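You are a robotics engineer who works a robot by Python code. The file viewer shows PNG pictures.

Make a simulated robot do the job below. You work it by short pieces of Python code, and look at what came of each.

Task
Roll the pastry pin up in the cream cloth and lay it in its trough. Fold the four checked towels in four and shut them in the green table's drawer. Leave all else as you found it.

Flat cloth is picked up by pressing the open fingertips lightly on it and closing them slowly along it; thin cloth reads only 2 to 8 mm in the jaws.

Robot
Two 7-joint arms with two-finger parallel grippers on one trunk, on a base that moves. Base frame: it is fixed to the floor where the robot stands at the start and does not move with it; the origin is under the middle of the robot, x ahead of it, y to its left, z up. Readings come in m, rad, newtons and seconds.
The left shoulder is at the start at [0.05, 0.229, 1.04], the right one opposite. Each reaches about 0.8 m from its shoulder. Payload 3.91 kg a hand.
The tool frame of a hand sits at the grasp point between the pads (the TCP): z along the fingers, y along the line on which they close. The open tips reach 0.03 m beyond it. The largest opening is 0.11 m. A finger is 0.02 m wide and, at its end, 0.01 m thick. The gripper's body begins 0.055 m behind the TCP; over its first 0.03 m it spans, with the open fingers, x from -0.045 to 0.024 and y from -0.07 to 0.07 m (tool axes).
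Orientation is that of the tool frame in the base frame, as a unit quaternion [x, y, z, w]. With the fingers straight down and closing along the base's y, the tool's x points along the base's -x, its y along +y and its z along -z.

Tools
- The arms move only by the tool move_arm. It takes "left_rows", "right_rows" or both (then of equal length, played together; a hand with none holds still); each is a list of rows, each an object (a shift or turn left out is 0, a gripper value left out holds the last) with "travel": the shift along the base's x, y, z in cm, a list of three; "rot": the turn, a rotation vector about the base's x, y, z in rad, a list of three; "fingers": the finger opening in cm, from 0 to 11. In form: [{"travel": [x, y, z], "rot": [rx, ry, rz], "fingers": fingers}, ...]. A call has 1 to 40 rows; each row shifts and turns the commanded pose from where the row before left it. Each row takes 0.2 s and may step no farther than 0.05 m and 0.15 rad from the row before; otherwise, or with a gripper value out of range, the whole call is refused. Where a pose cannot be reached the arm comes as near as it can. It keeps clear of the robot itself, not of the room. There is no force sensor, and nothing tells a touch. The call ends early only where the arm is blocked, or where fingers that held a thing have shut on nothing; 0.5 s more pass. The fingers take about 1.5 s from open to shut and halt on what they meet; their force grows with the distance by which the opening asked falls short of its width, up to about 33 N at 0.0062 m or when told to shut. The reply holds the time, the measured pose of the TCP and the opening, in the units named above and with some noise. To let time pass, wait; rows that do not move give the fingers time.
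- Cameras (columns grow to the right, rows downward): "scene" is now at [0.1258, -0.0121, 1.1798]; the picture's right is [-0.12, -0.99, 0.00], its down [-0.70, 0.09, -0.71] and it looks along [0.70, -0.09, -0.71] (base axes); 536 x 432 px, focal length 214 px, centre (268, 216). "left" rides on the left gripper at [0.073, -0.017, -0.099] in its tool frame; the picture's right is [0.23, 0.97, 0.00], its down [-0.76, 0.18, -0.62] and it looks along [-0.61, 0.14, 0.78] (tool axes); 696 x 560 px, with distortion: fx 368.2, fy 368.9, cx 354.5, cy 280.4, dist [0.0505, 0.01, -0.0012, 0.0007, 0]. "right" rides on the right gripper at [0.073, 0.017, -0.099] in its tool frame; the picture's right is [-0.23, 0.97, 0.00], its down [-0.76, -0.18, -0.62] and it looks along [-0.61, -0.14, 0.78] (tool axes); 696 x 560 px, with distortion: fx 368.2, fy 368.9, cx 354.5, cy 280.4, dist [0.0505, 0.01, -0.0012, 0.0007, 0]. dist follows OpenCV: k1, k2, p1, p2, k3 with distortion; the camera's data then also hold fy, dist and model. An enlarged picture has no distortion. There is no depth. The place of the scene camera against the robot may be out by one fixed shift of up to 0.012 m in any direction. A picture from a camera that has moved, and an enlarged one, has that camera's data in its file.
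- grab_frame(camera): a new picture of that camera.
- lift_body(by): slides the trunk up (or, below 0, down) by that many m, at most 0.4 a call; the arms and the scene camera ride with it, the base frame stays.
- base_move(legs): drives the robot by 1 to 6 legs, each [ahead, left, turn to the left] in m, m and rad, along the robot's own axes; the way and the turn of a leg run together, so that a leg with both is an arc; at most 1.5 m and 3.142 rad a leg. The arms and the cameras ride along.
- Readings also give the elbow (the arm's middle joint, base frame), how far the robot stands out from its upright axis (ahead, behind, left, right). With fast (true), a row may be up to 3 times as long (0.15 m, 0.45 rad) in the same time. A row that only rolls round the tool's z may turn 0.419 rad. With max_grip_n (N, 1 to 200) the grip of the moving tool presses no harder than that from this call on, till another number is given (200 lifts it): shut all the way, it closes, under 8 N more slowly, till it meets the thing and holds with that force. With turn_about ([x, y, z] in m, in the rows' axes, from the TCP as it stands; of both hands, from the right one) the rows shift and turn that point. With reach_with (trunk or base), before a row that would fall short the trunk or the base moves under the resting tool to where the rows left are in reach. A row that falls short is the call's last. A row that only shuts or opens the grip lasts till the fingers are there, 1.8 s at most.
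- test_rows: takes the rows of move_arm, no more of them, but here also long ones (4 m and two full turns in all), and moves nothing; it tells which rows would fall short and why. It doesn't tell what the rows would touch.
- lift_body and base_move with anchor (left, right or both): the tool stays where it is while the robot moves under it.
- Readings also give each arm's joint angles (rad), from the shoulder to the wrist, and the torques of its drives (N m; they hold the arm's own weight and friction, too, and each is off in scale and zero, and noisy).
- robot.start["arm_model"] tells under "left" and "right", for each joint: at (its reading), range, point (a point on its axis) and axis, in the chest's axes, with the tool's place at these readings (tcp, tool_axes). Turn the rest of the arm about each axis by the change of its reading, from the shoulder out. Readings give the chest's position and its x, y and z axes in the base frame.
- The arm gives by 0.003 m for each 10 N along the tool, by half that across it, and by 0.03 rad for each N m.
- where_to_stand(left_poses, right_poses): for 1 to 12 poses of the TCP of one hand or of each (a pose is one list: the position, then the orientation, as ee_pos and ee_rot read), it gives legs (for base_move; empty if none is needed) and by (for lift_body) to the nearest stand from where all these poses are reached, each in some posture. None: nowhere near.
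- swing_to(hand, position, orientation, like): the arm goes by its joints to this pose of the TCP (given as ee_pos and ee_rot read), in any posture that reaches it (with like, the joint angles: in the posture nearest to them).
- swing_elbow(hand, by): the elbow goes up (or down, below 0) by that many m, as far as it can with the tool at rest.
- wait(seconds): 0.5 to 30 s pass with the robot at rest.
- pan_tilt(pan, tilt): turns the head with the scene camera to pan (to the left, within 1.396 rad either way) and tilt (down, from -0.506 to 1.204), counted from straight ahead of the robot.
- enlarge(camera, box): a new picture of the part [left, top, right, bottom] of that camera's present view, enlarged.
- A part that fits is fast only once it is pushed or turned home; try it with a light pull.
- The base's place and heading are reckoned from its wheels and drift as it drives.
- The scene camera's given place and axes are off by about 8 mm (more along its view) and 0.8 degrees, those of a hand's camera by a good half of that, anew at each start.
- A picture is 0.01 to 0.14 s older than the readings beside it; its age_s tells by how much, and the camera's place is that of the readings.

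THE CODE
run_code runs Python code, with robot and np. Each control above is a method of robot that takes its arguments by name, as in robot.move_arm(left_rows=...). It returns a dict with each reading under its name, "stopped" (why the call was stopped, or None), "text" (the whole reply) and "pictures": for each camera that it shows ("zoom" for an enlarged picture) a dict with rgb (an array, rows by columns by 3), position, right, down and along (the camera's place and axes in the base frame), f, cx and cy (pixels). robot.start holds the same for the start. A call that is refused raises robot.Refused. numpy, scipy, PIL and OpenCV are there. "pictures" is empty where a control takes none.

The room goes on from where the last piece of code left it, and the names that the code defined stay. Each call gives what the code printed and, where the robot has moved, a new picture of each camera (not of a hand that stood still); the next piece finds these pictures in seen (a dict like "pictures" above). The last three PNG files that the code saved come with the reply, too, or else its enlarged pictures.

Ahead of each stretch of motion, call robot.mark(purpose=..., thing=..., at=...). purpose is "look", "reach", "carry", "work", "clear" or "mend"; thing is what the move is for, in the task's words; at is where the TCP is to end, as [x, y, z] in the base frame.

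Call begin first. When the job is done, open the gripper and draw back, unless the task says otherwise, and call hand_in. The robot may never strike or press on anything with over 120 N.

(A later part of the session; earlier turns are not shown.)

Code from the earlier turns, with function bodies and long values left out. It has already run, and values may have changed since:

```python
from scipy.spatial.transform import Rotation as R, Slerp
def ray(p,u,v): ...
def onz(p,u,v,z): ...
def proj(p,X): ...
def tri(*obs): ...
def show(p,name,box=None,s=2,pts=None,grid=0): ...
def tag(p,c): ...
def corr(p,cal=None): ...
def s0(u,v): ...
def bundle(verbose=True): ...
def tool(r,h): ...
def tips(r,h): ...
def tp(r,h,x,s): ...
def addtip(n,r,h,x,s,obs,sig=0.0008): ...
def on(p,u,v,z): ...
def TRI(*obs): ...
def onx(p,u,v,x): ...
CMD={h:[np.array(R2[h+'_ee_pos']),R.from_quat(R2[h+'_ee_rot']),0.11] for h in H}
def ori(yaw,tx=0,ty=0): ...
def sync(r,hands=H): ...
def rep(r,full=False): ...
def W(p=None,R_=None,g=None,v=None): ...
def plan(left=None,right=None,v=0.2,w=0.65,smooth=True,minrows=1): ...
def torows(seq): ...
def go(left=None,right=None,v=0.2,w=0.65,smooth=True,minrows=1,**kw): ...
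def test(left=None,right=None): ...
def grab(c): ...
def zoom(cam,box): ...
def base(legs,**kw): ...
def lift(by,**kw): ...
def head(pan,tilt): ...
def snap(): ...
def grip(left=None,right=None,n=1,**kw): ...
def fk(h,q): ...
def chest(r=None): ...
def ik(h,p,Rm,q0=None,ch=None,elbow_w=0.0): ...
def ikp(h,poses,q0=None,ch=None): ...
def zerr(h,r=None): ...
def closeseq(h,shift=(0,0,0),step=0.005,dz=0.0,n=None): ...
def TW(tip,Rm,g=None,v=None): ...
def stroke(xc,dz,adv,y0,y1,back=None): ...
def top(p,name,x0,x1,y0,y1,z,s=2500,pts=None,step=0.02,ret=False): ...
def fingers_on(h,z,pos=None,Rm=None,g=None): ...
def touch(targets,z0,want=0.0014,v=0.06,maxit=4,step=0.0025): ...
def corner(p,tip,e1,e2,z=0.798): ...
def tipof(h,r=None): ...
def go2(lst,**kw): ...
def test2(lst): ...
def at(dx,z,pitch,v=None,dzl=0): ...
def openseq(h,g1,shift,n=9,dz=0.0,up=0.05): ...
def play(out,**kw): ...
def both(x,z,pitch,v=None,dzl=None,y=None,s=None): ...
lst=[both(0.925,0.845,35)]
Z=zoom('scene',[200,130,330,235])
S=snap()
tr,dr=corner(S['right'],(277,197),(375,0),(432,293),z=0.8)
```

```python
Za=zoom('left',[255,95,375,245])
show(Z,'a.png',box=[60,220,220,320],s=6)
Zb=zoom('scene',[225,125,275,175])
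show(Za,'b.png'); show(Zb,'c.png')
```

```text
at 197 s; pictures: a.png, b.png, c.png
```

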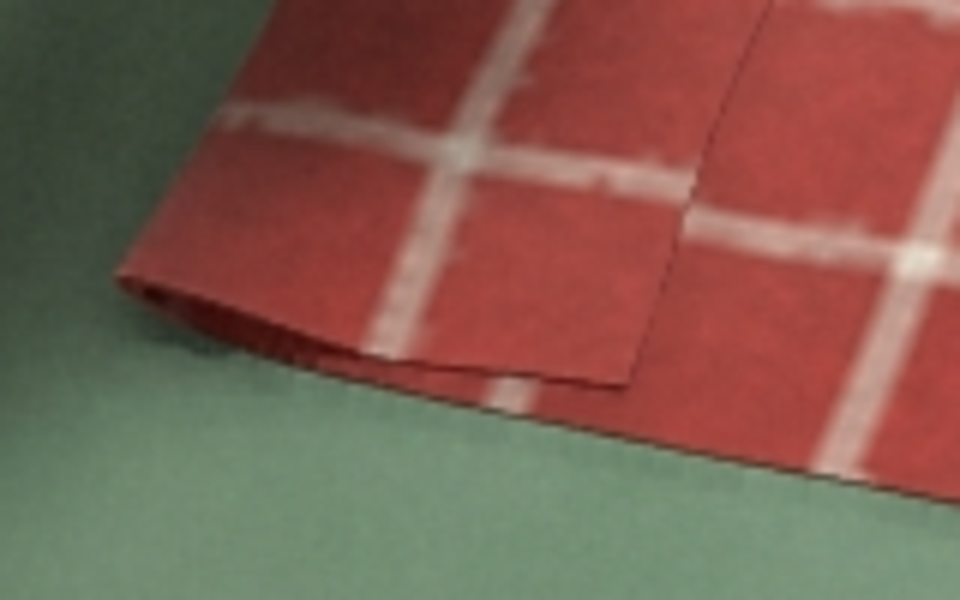

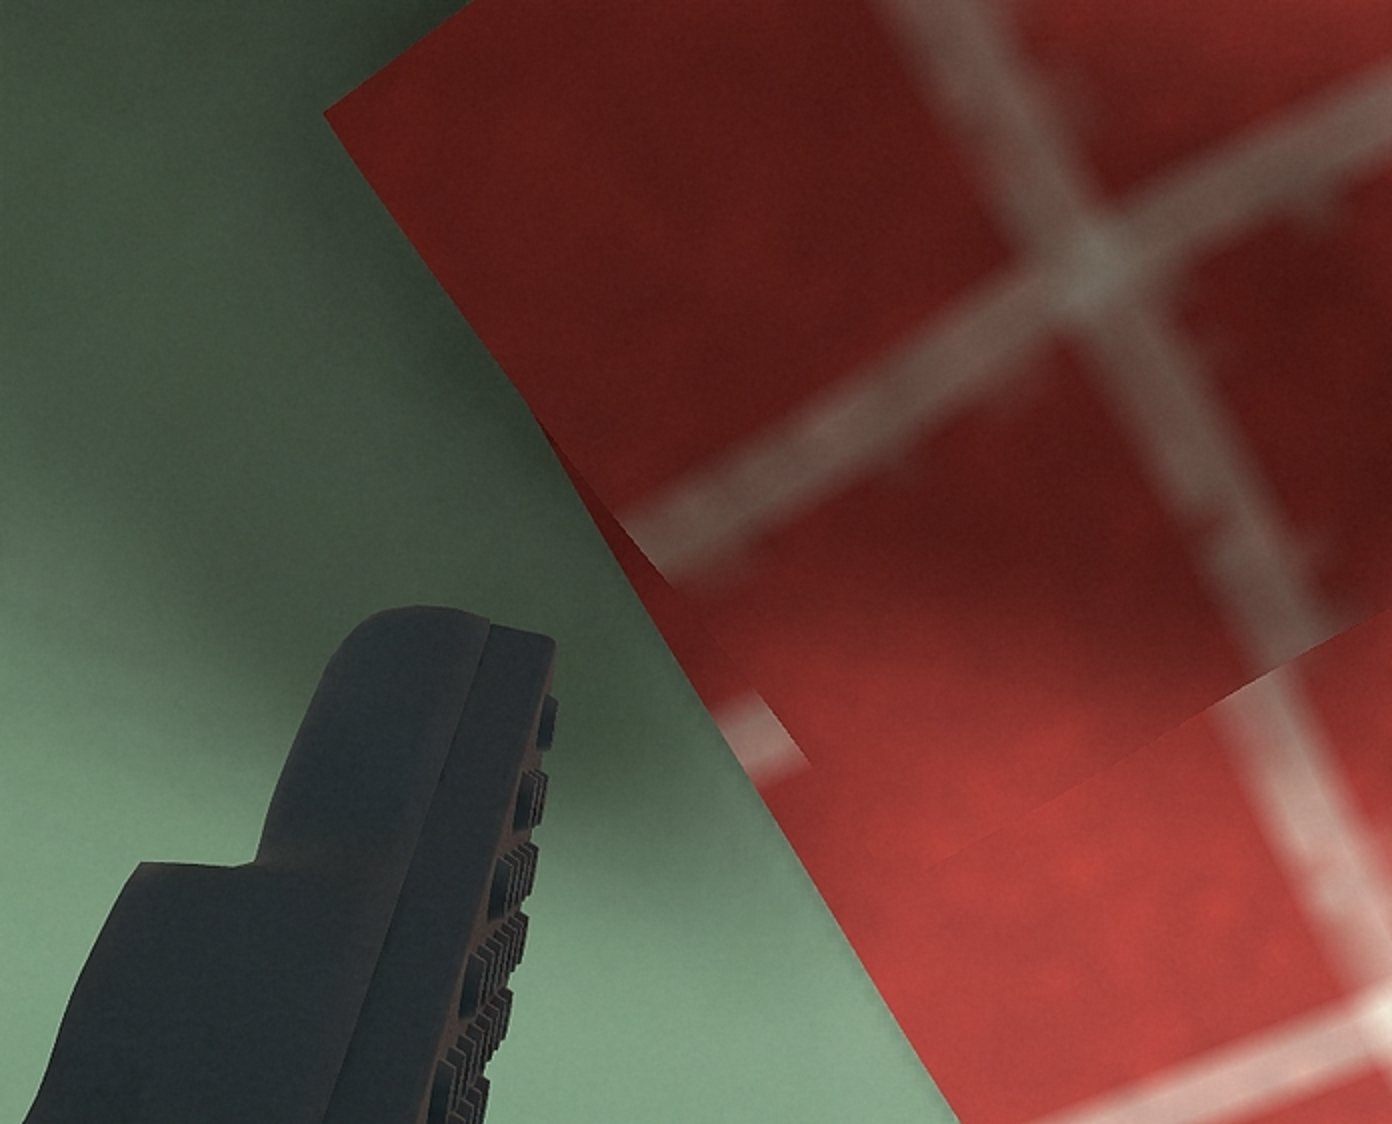

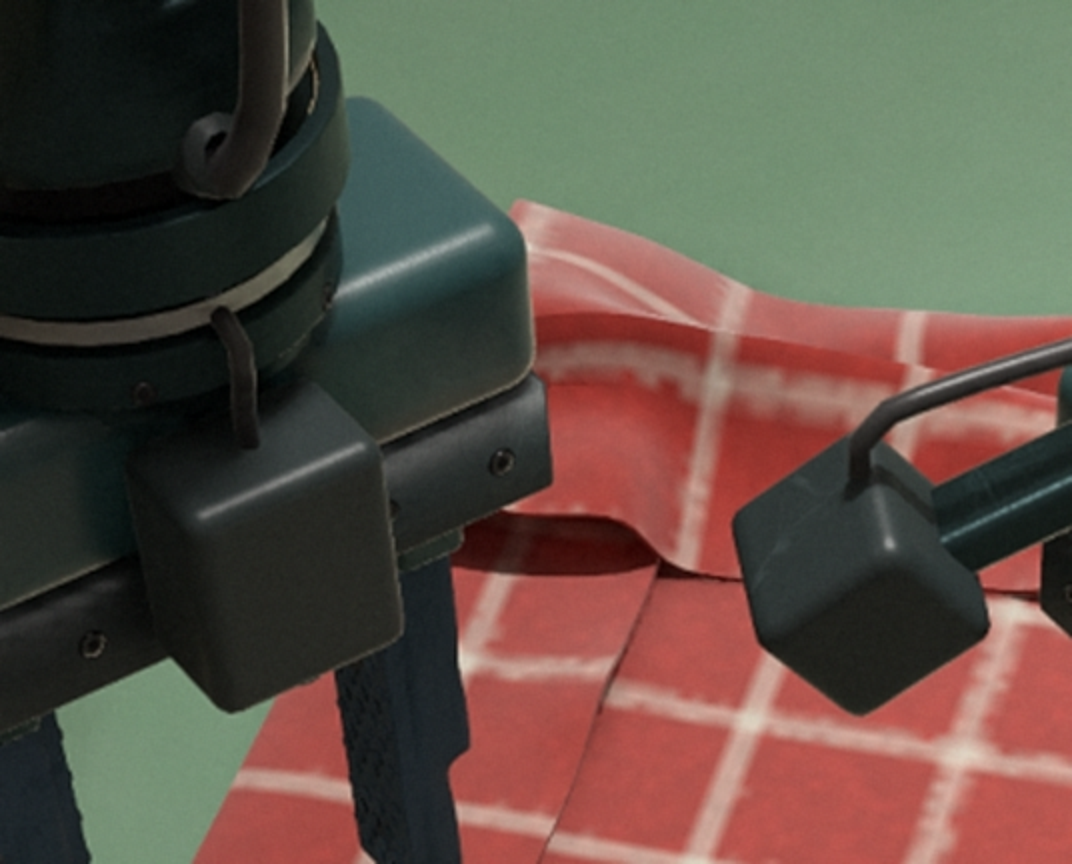

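```python
c=tr+0.037*dr; yaw=np.degrees(np.arctan2(dr[1],dr[0]))+90
Lw=[W([0.726,0.454,0.85],ori(81),0.056),W([0.726,0.454,0.8275],v=0.05)]
Rw=[W([c[0],c[1],0.85],ori(yaw),0.058),W([c[0],c[1],0.8295],v=0.05)]
r=go(Lw,Rw,v=0.1,full=True)
Zr=zoom('right',[220,110,500,335])
r=play({'right':closeseq('right',step=0.004)})
```

```text
t 199.6 stopped=None base=[0.1536, 0.3123, 0.0] chest z 1.173
 left [0.7266 0.4529 0.8277] err [ 0.6 -1.1  0.2] mm, 0.007 rad, grip 0.0548, q [1.24, 0.33, -1.48, 1.01, -1.83, 1.38, 2.1]
    tq [14.04, -0.53, 3.91, -0.24, 0.07, 0.03, -0.02] elbow [0.4859, 0.624, 1.0767]
 right [0.6932 0.27   0.8311] err [-0.2  0.6  1.6] mm, 0.009 rad, grip 0.0575, q [1.34, 0.17, -1.69, 1.06, -1.7, 1.32, -1.32]
    tq [12.33, 0.16, 4.39, 0.6, 0.01, -0.03, 0.08] elbow [0.504, 0.0521, 1.0981]
 ! left joints allow a turn about the tool's z of: [5.061, -0.873] | right joints allow a turn about the tool's z of: [4.363, -1.571]
t 205.4 stopped=None base=[0.1536, 0.3123, 0.0] chest z 1.173
 left [0.7266 0.4527 0.8277] err [ 0.6 -1.3  0.2] mm, 0.006 rad, grip 0.0548, q [1.24, 0.33, -1.48, 1.01, -1.83, 1.38, 2.1]
 right [0.6933 0.2701 0.8311] err [-0.1  0.7  1.6] mm, 0.003 rad, grip 0.0024, q [1.34, 0.18, -1.69, 1.07, -1.7, 1.32, -1.31]
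 ! right joints allow a turn about the tool's z of: [4.363, -1.571]
at 205 s; pictures: scene, right, left, 208_zoom.png
```

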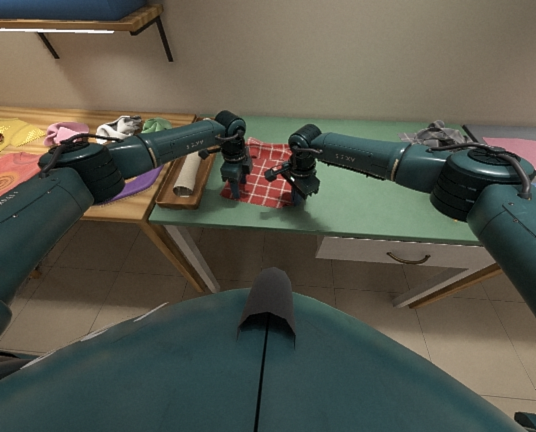

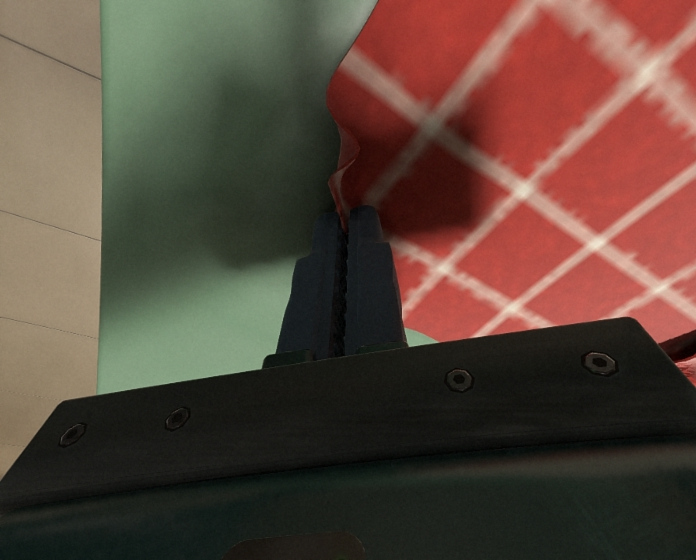

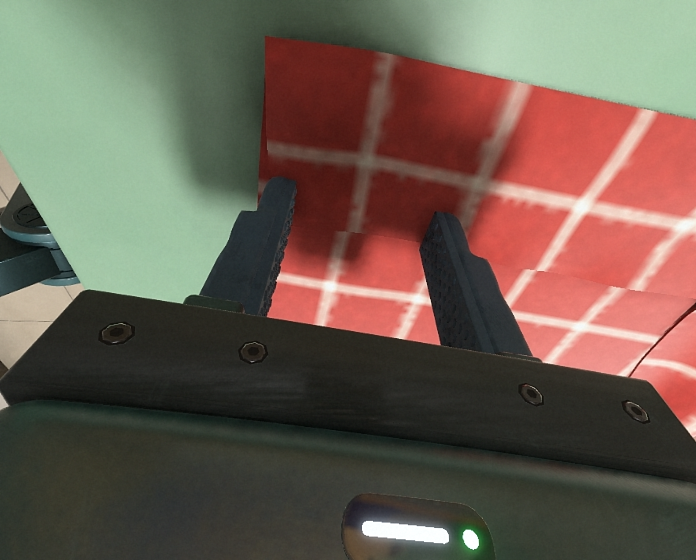

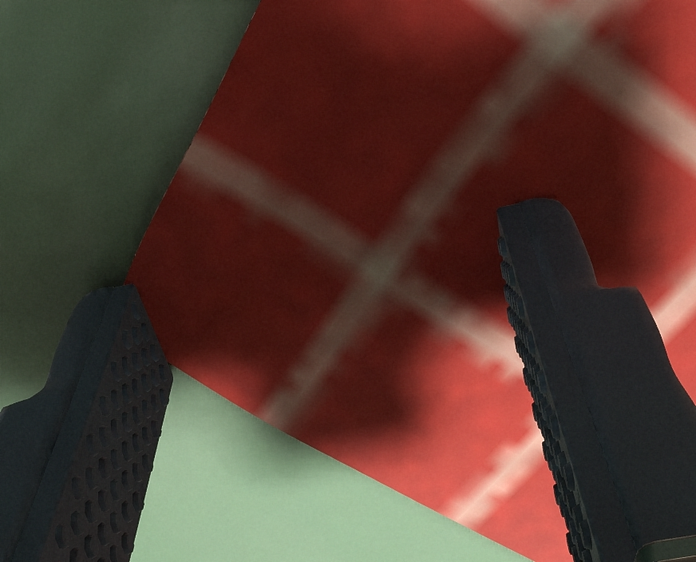

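```python
pl=CMD['left'][0]-[0,0,0.0008]; pr=CMD['right'][0]
r=go([W(pl),W(pl+[0.008,0.072,0],v=0.05),W(pl+[0.008,0.072,0.035],ori(60),v=0.1)],[W(pr+[0,0,0.006]),W(pr+[-0.005,-0.085,0.008]),W()],v=0.1)
Z=zoom('scene',[190,110,350,240])
```

```text
t 208.5 stopped=None base=[0.1536, 0.3123, 0.0] chest z 1.173
 left [0.7347 0.5255 0.8605] err [ 0.7 -0.5 -1.2] mm, 0.003 rad, grip 0.0548, q [1.29, 0.48, -1.47, 1.06, -1.78, 1.43, 1.62]
 right [0.6877 0.1848 0.8361] err [-0.7  0.4 -1.4] mm, 0.004 rad, grip 0.0024, q [1.35, 0.42, -1.7, 1.27, -1.7, 1.31, -1.36]
 ! left joints allow a turn about the tool's z of: [4.538, -1.396] | right joints allow a turn about the tool's z of: [4.363, -1.571]
at 209 s; pictures: scene, right, left, 212_zoom.png
```

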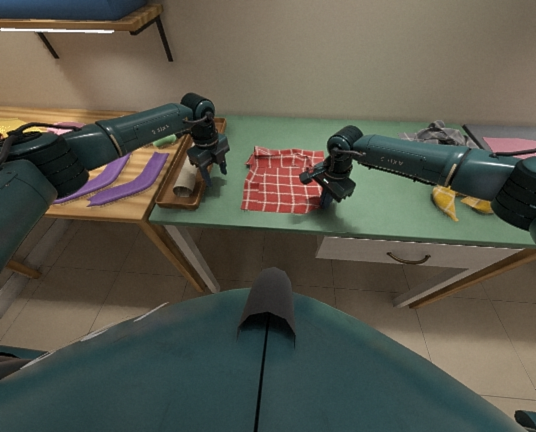

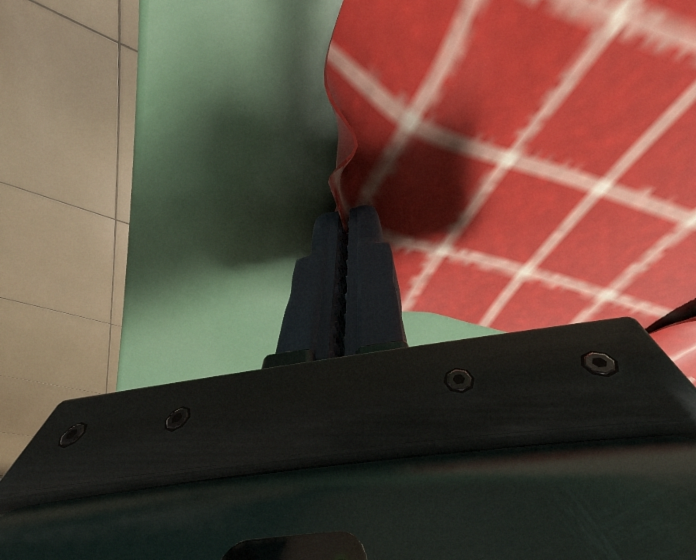

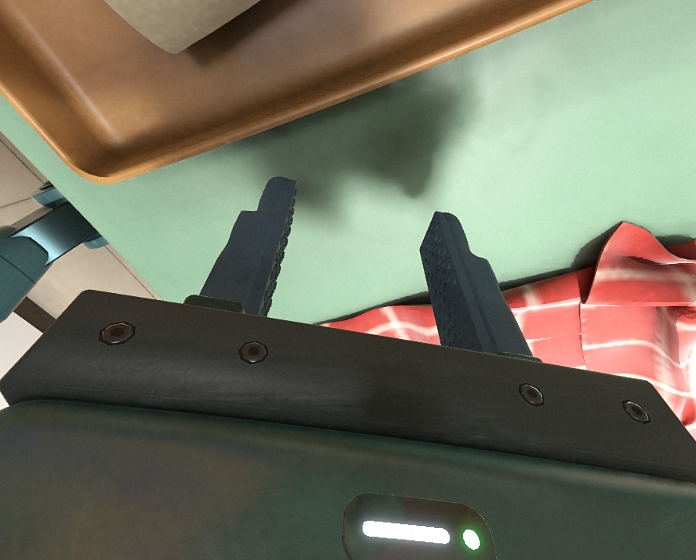

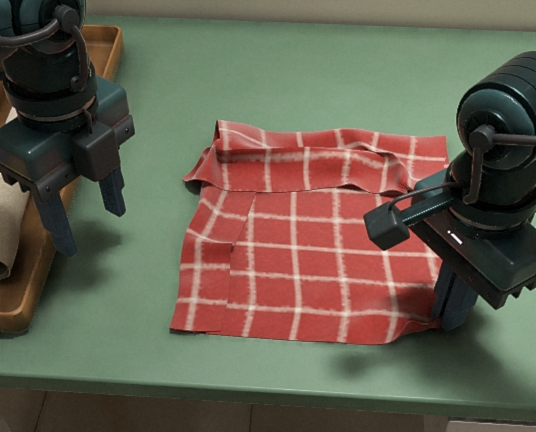

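```python
a=on(Z,222,330,0.798); b=on(Z,232,262,0.798); print(a,b,on(Z,170,329,0.798))
e=(b-a)/np.linalg.norm(b-a); n=np.array([-e[1],e[0],0]); c=a+0.040*e+0.014*n+[0,0.003,0]
yaw=np.degrees(np.arctan2(e[1],e[0]))+90
r=go(left=[W([c[0],c[1],0.852],ori(yaw),0.05),W([c[0],c[1],0.8245],v=0.05)],v=0.15,full=True)
Zl=zoom('left',[220,40,540,300])
```

```text
[0.65300711 0.38823824 0.798     ] [0.73694648 0.39019956 0.798     ] [0.64910371 0.43531017 0.798     ]
t 210.8 stopped=None base=[0.1535, 0.3123, 0.0] chest z 1.173
 left [0.6935 0.4056 0.8276] err [ 0.8 -0.6  3.1] mm, 0.006 rad, grip 0.0502, q [1.22, 0.3, -1.48, 1.15, -1.88, 1.42, 2.45]
    tq [10.74, -1.84, 3.07, -0.85, -0.1, -0.6, -0.09] elbow [0.486, 0.6151, 1.0702]
 right [0.6874 0.1847 0.8364] err [-1.   0.3 -1.1] mm, 0.005 rad, grip 0.0024, q [1.35, 0.42, -1.7, 1.27, -1.7, 1.31, -1.36]
    tq [13.54, 0.0, 5.95, 0.53, 0.0, 0.06, 0.02] elbow [0.4881, -0.0249, 1.1068]
 ! left joints allow a turn about the tool's z of: [5.411, -0.524]
at 211 s; pictures: scene, left, 215_zoom.png
```

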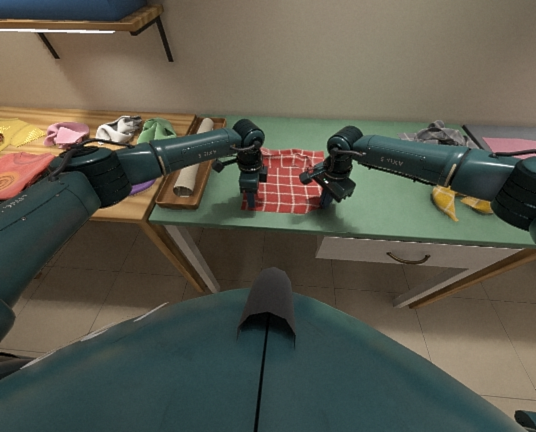

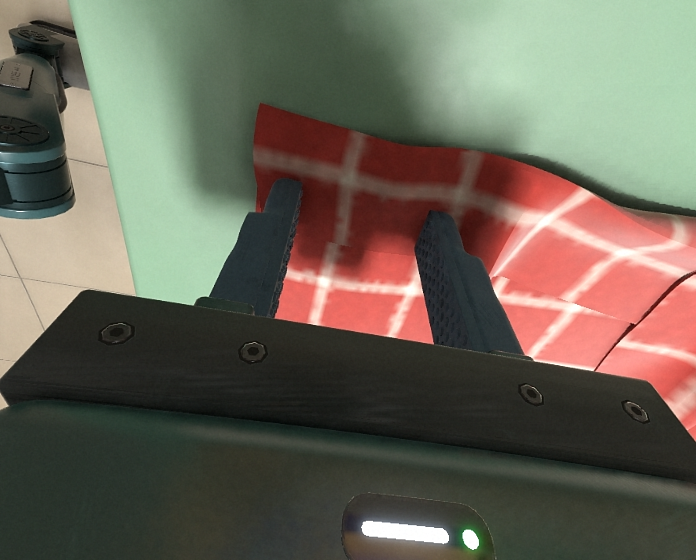

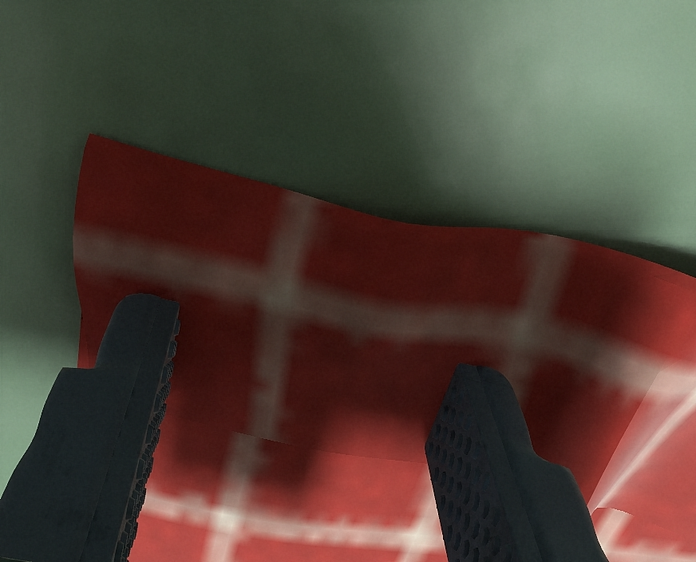

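```python
pl=CMD['left'][0].copy()
r=go(left=[W(pl+[-0.002,0.05,-0.0003])],v=0.05,full=True)
Za=zoom('left',[220,40,540,300])
r=go(left=[W(pl+[-0.003,0.11,-0.0008],v=0.05),W(pl+[0.0,0.105,0.04],ori(60),0.056,v=0.1)],v=0.1)
Z=zoom('scene',[190,110,350,240])
```

```text
t 212.7 stopped=None base=[0.1536, 0.3123, 0.0] chest z 1.173
 left [0.6918 0.452  0.8275] err [ 1.1 -4.2  3.3] mm, 0.008 rad, grip 0.0502, q [1.21, 0.43, -1.47, 1.23, -1.86, 1.4, 2.4]
    tq [11.68, 3.2, 2.75, -1.75, -1.02, 0.45, -0.18] elbow [0.474, 0.653, 1.071]
 right [0.6872 0.1872 0.837 ] err [-1.2  2.8 -0.5] mm, 0.008 rad, grip 0.0024, q [1.35, 0.42, -1.69, 1.27, -1.7, 1.3, -1.36]
    tq [13.86, 2.96, 4.78, -0.67, -0.64, 0.77, 0.03] elbow [0.4881, -0.0249, 1.1068]
 ! left joints allow a turn about the tool's z of: [5.411, -0.524]
t 215.7 stopped=None base=[0.1535, 0.3123, 0.0] chest z 1.172
 left [0.6934 0.511  0.863 ] err [ 0.7 -0.2 -1.5] mm, 0.008 rad, grip 0.0562, q [1.29, 0.58, -1.5, 1.33, -1.79, 1.43, 1.79]
 right [0.688  0.1845 0.8365] err [-0.4  0.1 -1. ] mm, 0.004 rad, grip 0.0024, q [1.35, 0.43, -1.7, 1.27, -1.7, 1.31, -1.36]
 ! left joints allow a turn about the tool's z of: [4.712, -1.222]
at 216 s; pictures: scene, left, 218_zoom.png, 220_zoom.png
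```

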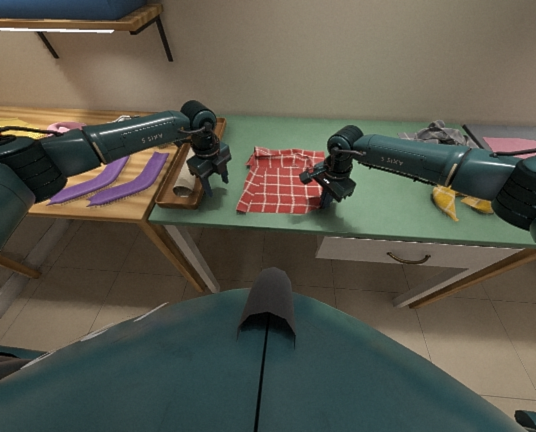

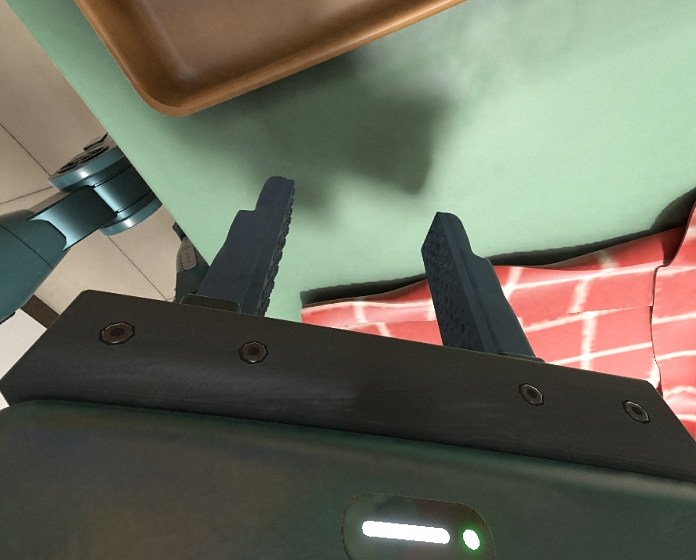

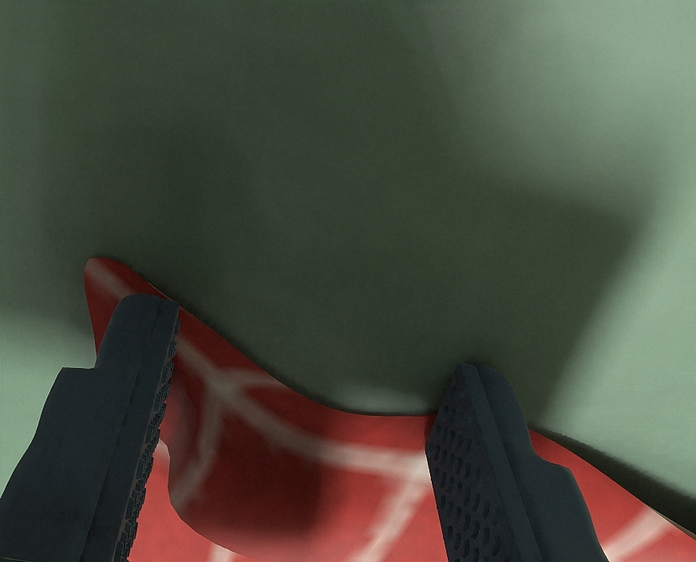

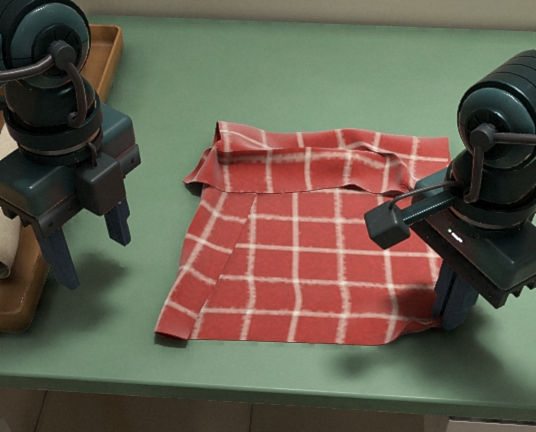

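```python
robot.mark(purpose='mend', thing='red checked towel: let it hang by one corner', at=[0.70,0.24,1.36])
Lw=[W([0.68,0.53,0.92],ori(10)),W([0.67,0.52,0.97],ori(-50,0,-15)),W([0.68,0.49,0.98],ori(-90,0,-55),0.05)]
Rw=[W([0.70,0.21,0.98],ori(130,10)),W([0.72,0.23,1.13],ori(135,28)),W([0.72,0.24,1.265],ori(135,45))]
t=test(Lw,Rw); assert 'every row is in reach' in t['text']
r=go(Lw,Rw,v=0.18,w=0.7)
r=lift(0.10)
r=head(0.0,0.7)
```

```text
every row is in reach
t 220.6 stopped=None base=[0.1535, 0.3123, 0.0] chest z 1.171
 left [0.6813 0.4903 0.9787] err [ 1.3  0.3 -1.3] mm, 0.005 rad, grip 0.0502, q [1.08, 0.82, -1.06, 1.37, -1.02, 1.25, -1.25]
 right [0.7193 0.2407 1.2643] err [-0.7  0.7 -0.7] mm, 0.011 rad, grip 0.0024, q [2.02, 0.4, -1.45, 1.51, -1.88, 1.55, -1.25]
 ! left joints allow a turn about the tool's z of: [1.745, -4.887] | right joints allow a turn about the tool's z of: [4.538, -1.745]
t 222.7 stopped=None base=[0.1536, 0.3123, 0.0] chest z 1.272
 left [0.6811 0.4896 1.0774] err [0. 0. 0.] mm, 0.000 rad, grip 0.0502, q [1.09, 0.83, -1.08, 1.37, -1.01, 1.24, -1.26]
 right [0.7201 0.2397 1.3634] err [0. 0. 0.] mm, 0.000 rad, grip 0.0024, q [2.03, 0.4, -1.47, 1.52, -1.87, 1.54, -1.25]
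at 225 s; pictures: scene, right, left
```

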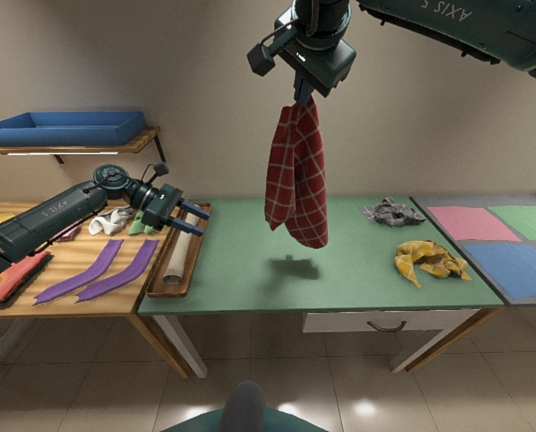

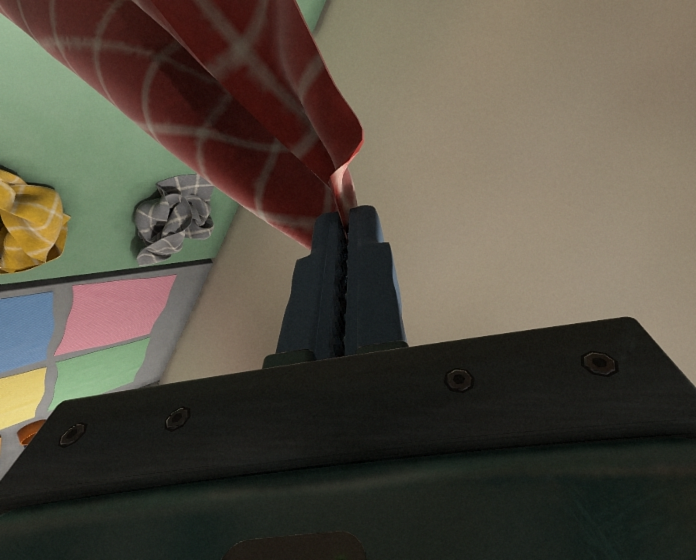

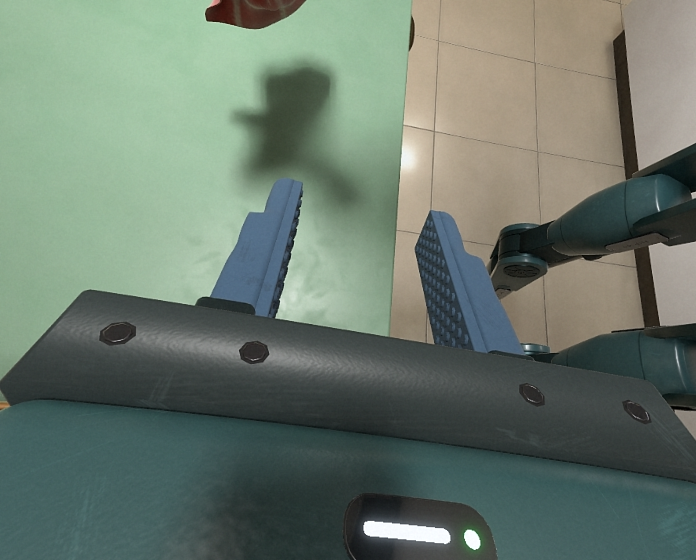

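```python
Z=zoom('scene',[200,90,400,255])
Za=zoom('scene',[250,180,340,255])
print(tipof('right'),[onx(Z,u,v,0.74).round(3) for u,v in [(200,365),(310,412)]])
```

```text
[0.74058242 0.23970868 1.34315767] [array([0.74 , 0.288, 0.992]), array([0.74 , 0.152, 0.914])]
at 227 s; pictures: 227_zoom.png, 228_zoom.png
```

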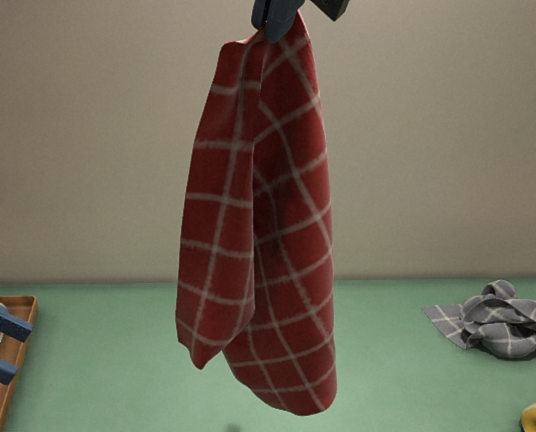

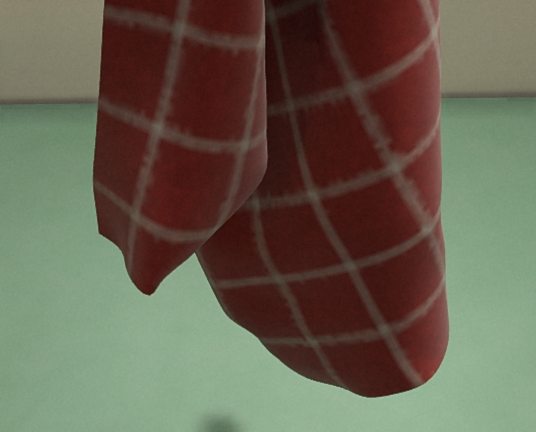

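```python
S=snap(); print(TRI((Za,372,397),(S['left'],250,28)))
robot.mark(purpose='reach', thing='red checked towel, hanging corner', at=[0.69,0.31,1.06])
r=go(left=W([0.69,0.41,1.065],ori(-90,0,-82)),v=0.15)
Z=zoom('scene',[200,150,360,279])
```

```text
(array([0.8105, 0.1379, 0.8283]), [0.0019, 0.0019])
t 228.8 stopped=None base=[0.1535, 0.3123, 0.0] chest z 1.272
 left [0.69   0.4102 1.066 ] err [0.  0.2 1. ] mm, 0.005 rad, grip 0.0502, q [0.86, 0.61, -0.91, 1.22, -0.74, 1.15, -1.53]
 right [0.7194 0.2399 1.3646] err [-0.7  0.2  1.2] mm, 0.002 rad, grip 0.0024, q [2.03, 0.4, -1.47, 1.51, -1.87, 1.54, -1.25]
 ! left joints allow a turn about the tool's z of: [1.571, -5.236]
at 229 s; pictures: scene, left, 230_zoom.png
```

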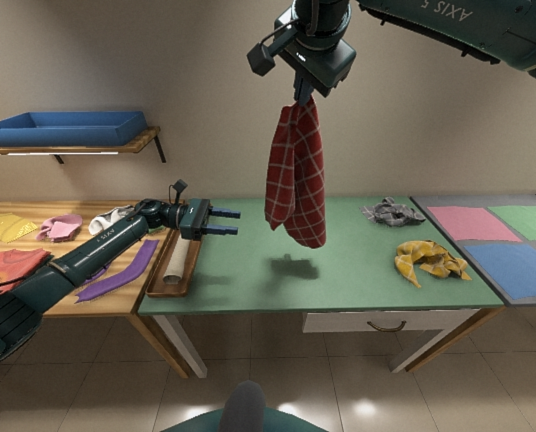

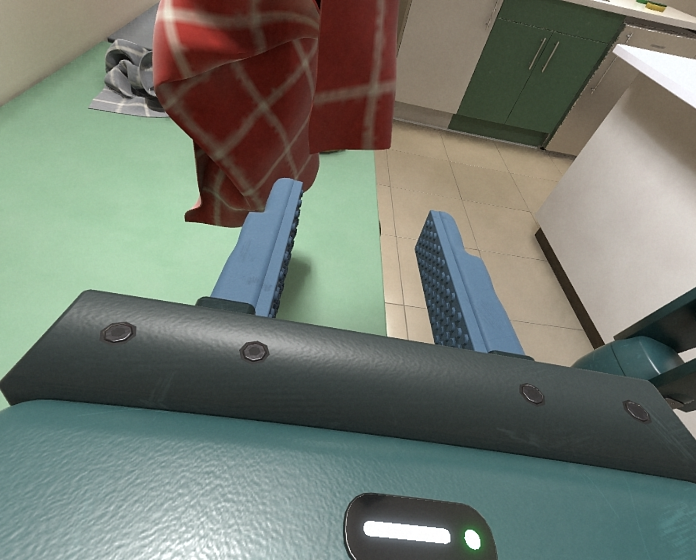

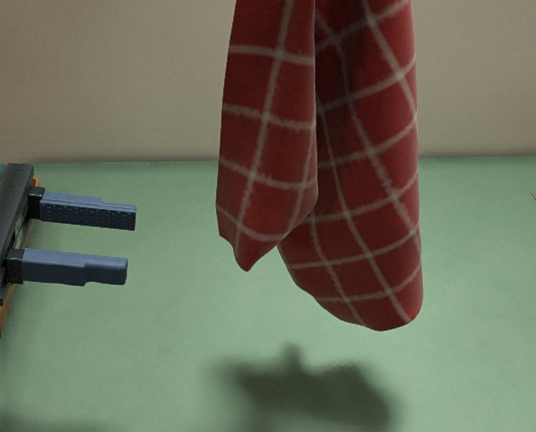

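```python
Zl=zoom('left',[220,0,460,193])
S=snap()
print(TRI((Z,219,235),(S['left'],310,150)),TRI((Z,245,271),(S['left'],391,149)),TRI((Z,217,206),(S['left'],316,97)),TRI((Z,242,230),(S['left'],380,90)))
print(TRI((Z,219,235),(S['left'],391,149)),TRI((Z,245,271),(S['left'],310,150)))
```

```text
(array([0.7187, 0.3121, 1.0482]), [0.0012, 0.0012]) (array([0.6729, 0.2919, 1.0504]), [0.0, 0.0]) (array([0.7194, 0.3137, 1.0773]), [0.0006, 0.0006]) (array([0.6875, 0.2941, 1.0803]), [0.001, 0.001])
(array([0.6823, 0.3153, 1.0688]), [0.0081, 0.0081]) (array([0.7135, 0.2872, 1.026 ]), [0.0113, 0.0113])
at 229 s; pictures: 232_zoom.png
```

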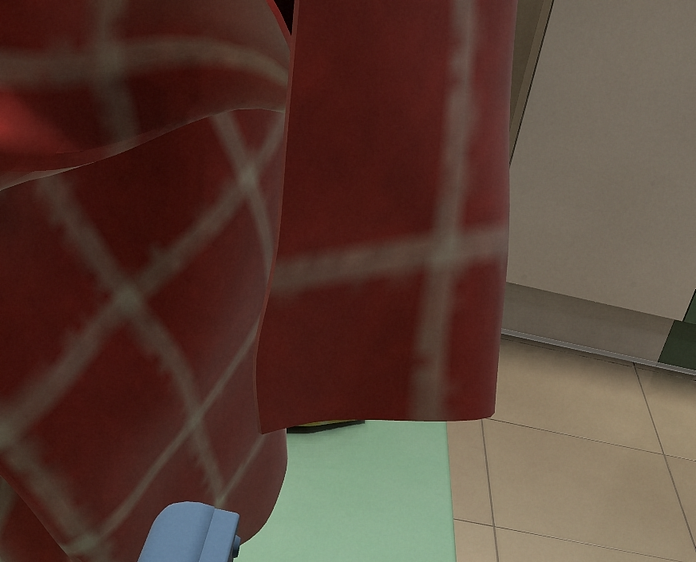

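```python
Rw=TW([0.76,0.26,1.343],ori(200,45))
t=test(None,Rw); assert 'every row is in reach' in t['text']
r=go(right=Rw,w=0.45)
Z=zoom('scene',[200,150,360,279]); Zl=zoom('left',[200,0,520,258])
```

```text
every row is in reach
t 232.0 stopped=None base=[0.1535, 0.3123, 0.0] chest z 1.272
 left [0.69   0.4103 1.066 ] err [0.  0.3 1. ] mm, 0.007 rad, grip 0.0502, q [0.86, 0.61, -0.91, 1.22, -0.74, 1.14, -1.53]
 right [0.7386 0.261  1.3654] err [-0.2  1.   1.2] mm, 0.011 rad, grip 0.0024, q [2.07, 0.32, -1.55, 1.4, -1.82, 1.45, -2.4]
 ! right joints allow a turn about the tool's z of: [5.934, -0.524]
at 234 s; pictures: scene, right, 235_zoom.png, 236_zoom.png
```

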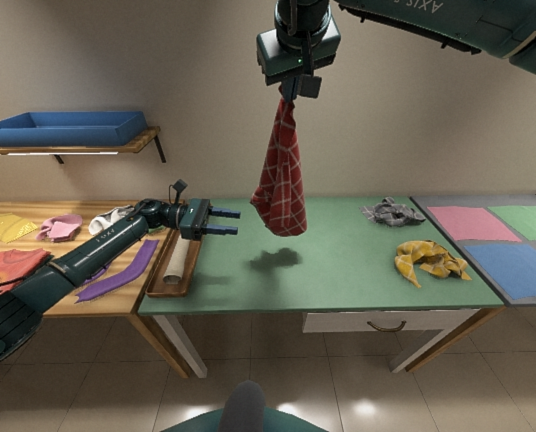

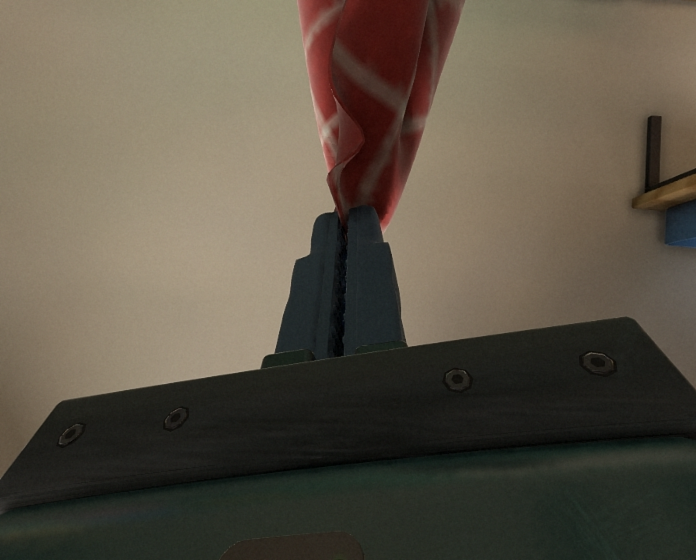

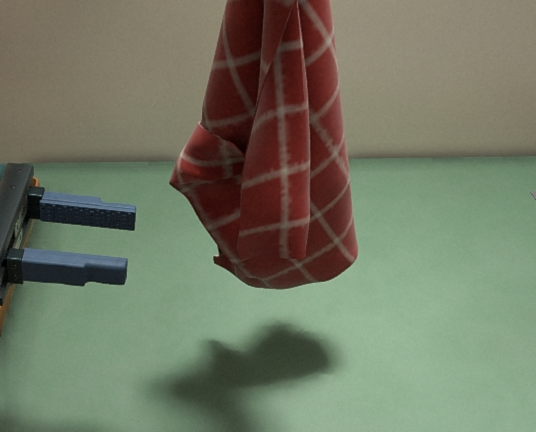

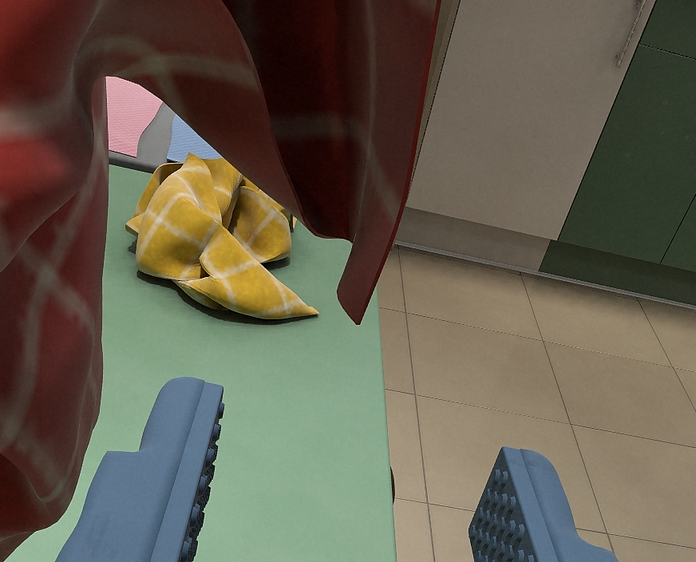

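```python
print(TRI((Z,237,258),(Zl,359,324)),TRI((Z,240,222),(Zl,404,200)),TRI((Z,280,257),(Zl,352,243)))
print(TRI((Z,170,183),(Zl,0,150)))
Z=zoom('scene',[230,170,330,251]); Zl=zoom('left',[200,0,520,258])
```

```text
(array([0.6889, 0.2983, 1.0478]), [0.0009, 0.0009]) (array([0.6872, 0.2971, 1.083 ]), [0.0033, 0.0033]) (array([0.691 , 0.2635, 1.0512]), [0.0024, 0.0024])
(array([0.7565, 0.3521, 1.0834]), [0.01, 0.01])
at 234 s; pictures: 238_zoom.png, 239_zoom.png
```

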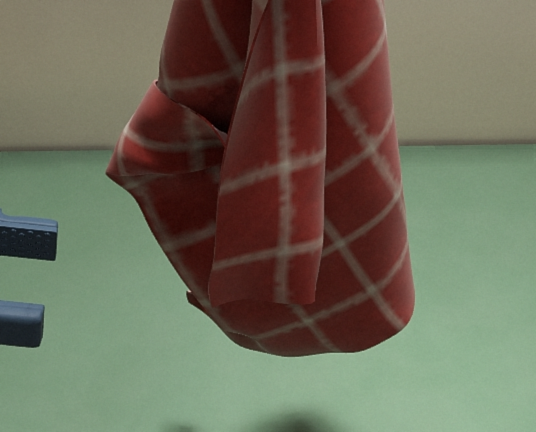

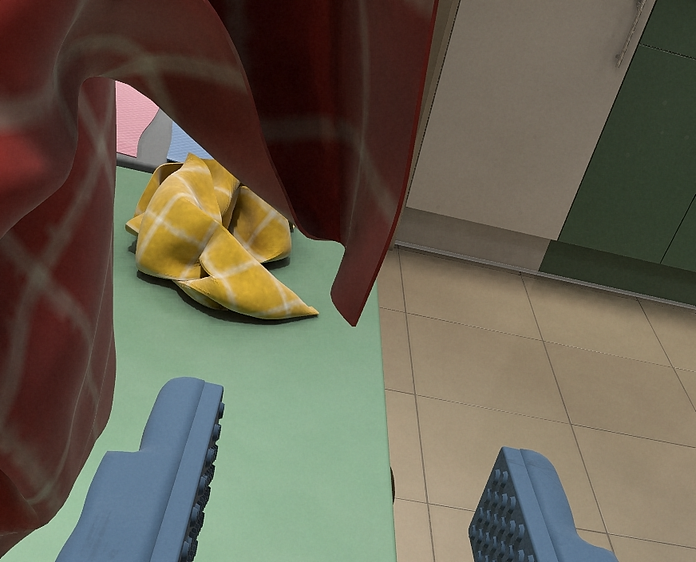

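```python
Rq=R.from_euler('z',14,degrees=True)*ori(-90,0,-84)
zt_=Rq.apply([0,0,1]); tipt=np.array([0.691,0.271,1.062])
r=go(left=[TW(tipt-0.06*zt_,Rq,0.04),TW(tipt,Rq,v=0.07)],v=0.1)
Z=zoom('scene',[230,170,330,251]); Zl=zoom('left',[220,60,520,302])
```

```text
t 236.1 stopped=None base=[0.1535, 0.3123, 0.0] chest z 1.272
 left [0.6839 0.2995 1.0666] err [ 0.1 -0.4  1.5] mm, 0.005 rad, grip 0.0397, q [0.8, 0.51, -1.01, 1.48, -0.92, 0.58, -1.34]
 right [0.7385 0.261  1.3653] err [-0.3  1.   1.1] mm, 0.009 rad, grip 0.0024, q [2.07, 0.32, -1.55, 1.4, -1.82, 1.45, -2.4]
 ! left joints allow a turn about the tool's z of: [1.745, -5.76]
at 237 s; pictures: scene, left, 241_zoom.png, 242_zoom.png
```

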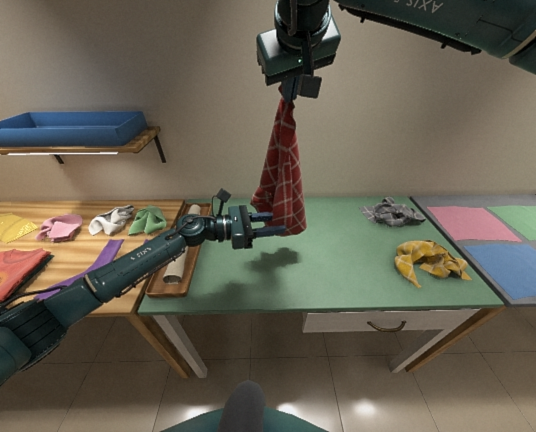

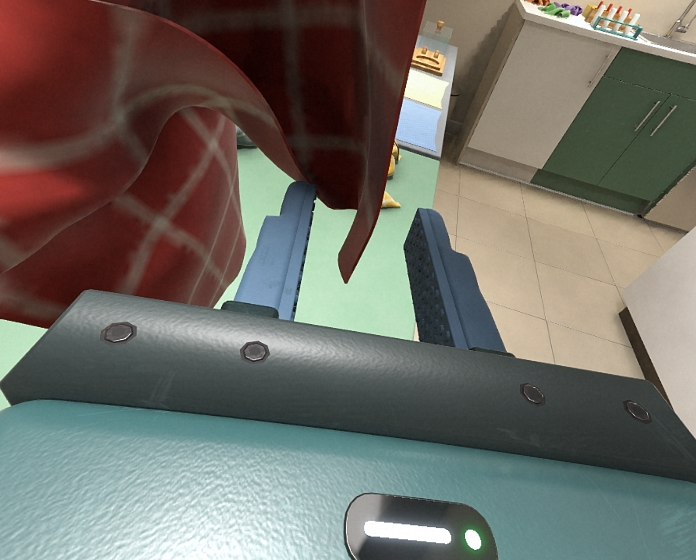

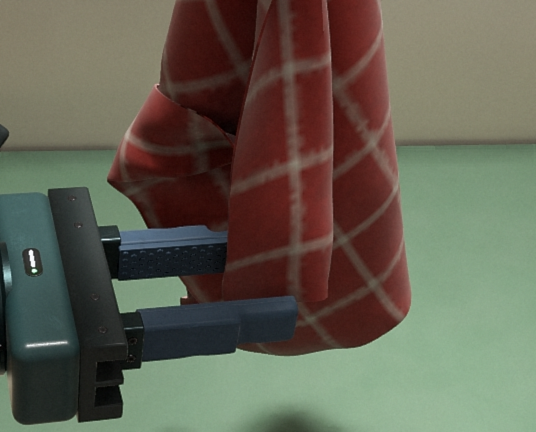

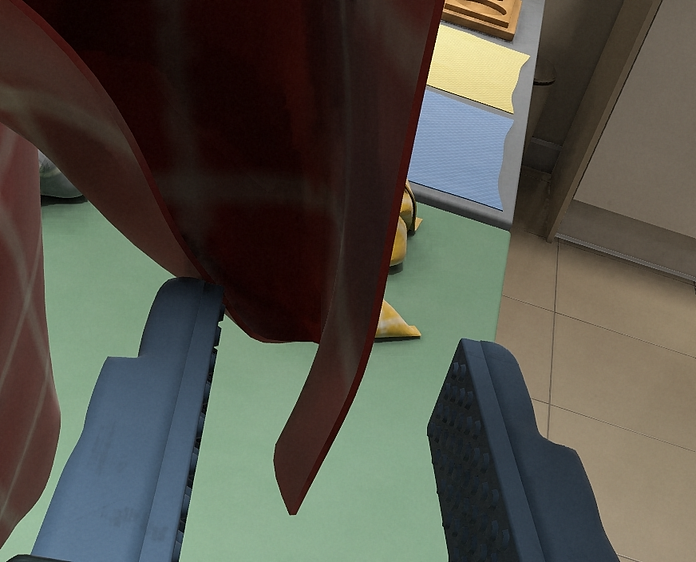

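```python
r=grip(left=0.0)
assert r['left_grip_width']>0.0005
robot.mark(purpose='work', thing='red checked towel: spread it', at=[0.70,0.50,1.28])
Lw=[TW([0.695,0.35,1.08],ori(-88,12,-62)),TW([0.70,0.44,1.14],ori(-90,22,-35)),TW([0.70,0.485,1.20],ori(-90,30,-15)),TW([0.70,0.50,1.255],ori(-90,35,0))]
Rw=[TW([0.74,0.25,1.32],ori(185,43)),TW([0.72,0.24,1.30],ori(165,40)),TW([0.705,0.235,1.27],ori(147,37)),TW([0.70,0.235,1.238],ori(135,35))]
print([round(float(np.linalg.norm((a['p']+a['R'].apply([0,0,.03]))-(b['p']+b['R'].apply([0,0,.03])))),3) for a,b in zip(Lw,Rw)])
t=test(Lw,Rw); assert 'every row is in reach' in t['text']
r=go(Lw,Rw,v=0.15,w=0.6)
r=head(0.1,0.85)
```

```text
t 237.6 stopped=None base=[0.1536, 0.3123, 0.0] chest z 1.272
 left [0.6838 0.2997 1.0667] err [ 0.  -0.2  1.6] mm, 0.005 rad, grip 0.0019, q [0.8, 0.51, -1.01, 1.48, -0.92, 0.58, -1.34]
 right [0.7386 0.261  1.3653] err [-0.2  1.   1.1] mm, 0.009 rad, grip 0.0024, q [2.07, 0.32, -1.55, 1.4, -1.82, 1.45, -2.4]
 ! left joints allow a turn about the tool's z of: [1.745, -5.76]
[0.264, 0.257, 0.26, 0.266]
every row is in reach
t 241.1 stopped=None base=[0.1535, 0.3123, 0.0] chest z 1.273
 left [0.6823 0.4996 1.2812] err [-0.5 -0.4  1.6] mm, 0.006 rad, grip 0.0019, q [1.89, 0.78, -1.45, 1.82, -1.8, 1.54, -0.55]
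 right [0.682  0.2362 1.2638] err [-0.8  1.2  1.2] mm, 0.005 rad, grip 0.0024, q [1.9, 0.49, -1.51, 1.74, -1.83, 1.54, -1.1]
 ! left joints allow a turn about the tool's z of: [2.443, -3.665] | right joints allow a turn about the tool's z of: [4.363, -1.92]
at 243 s; pictures: scene, right, left
```

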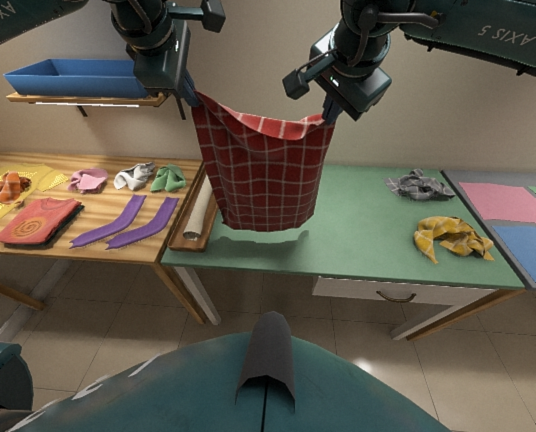

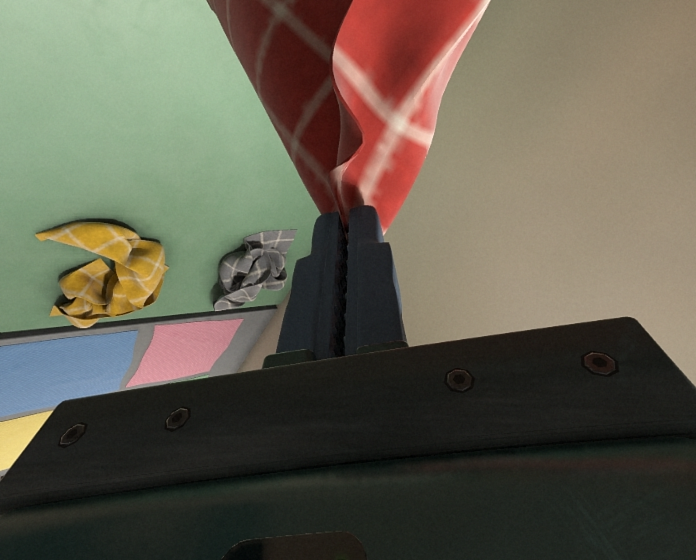

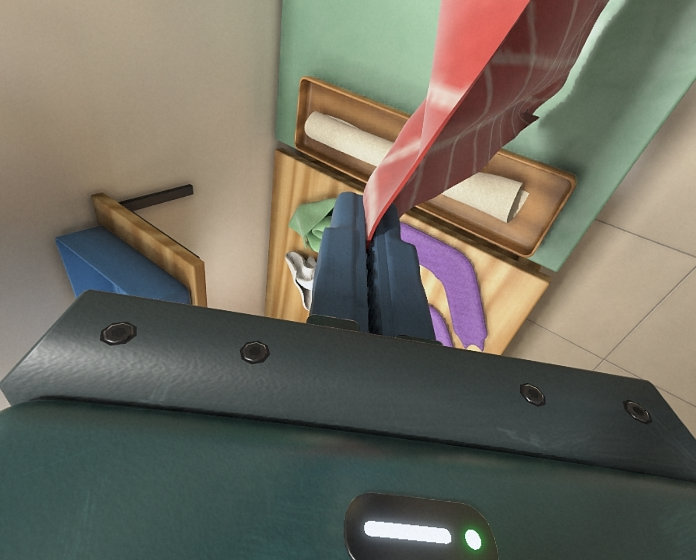

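```python
Z=zoom('scene',[180,150,340,260]); Zl=zoom('left',[470,40,610,170])
```

```text
at 245 s; pictures: 249_zoom.png, 250_zoom.png
```

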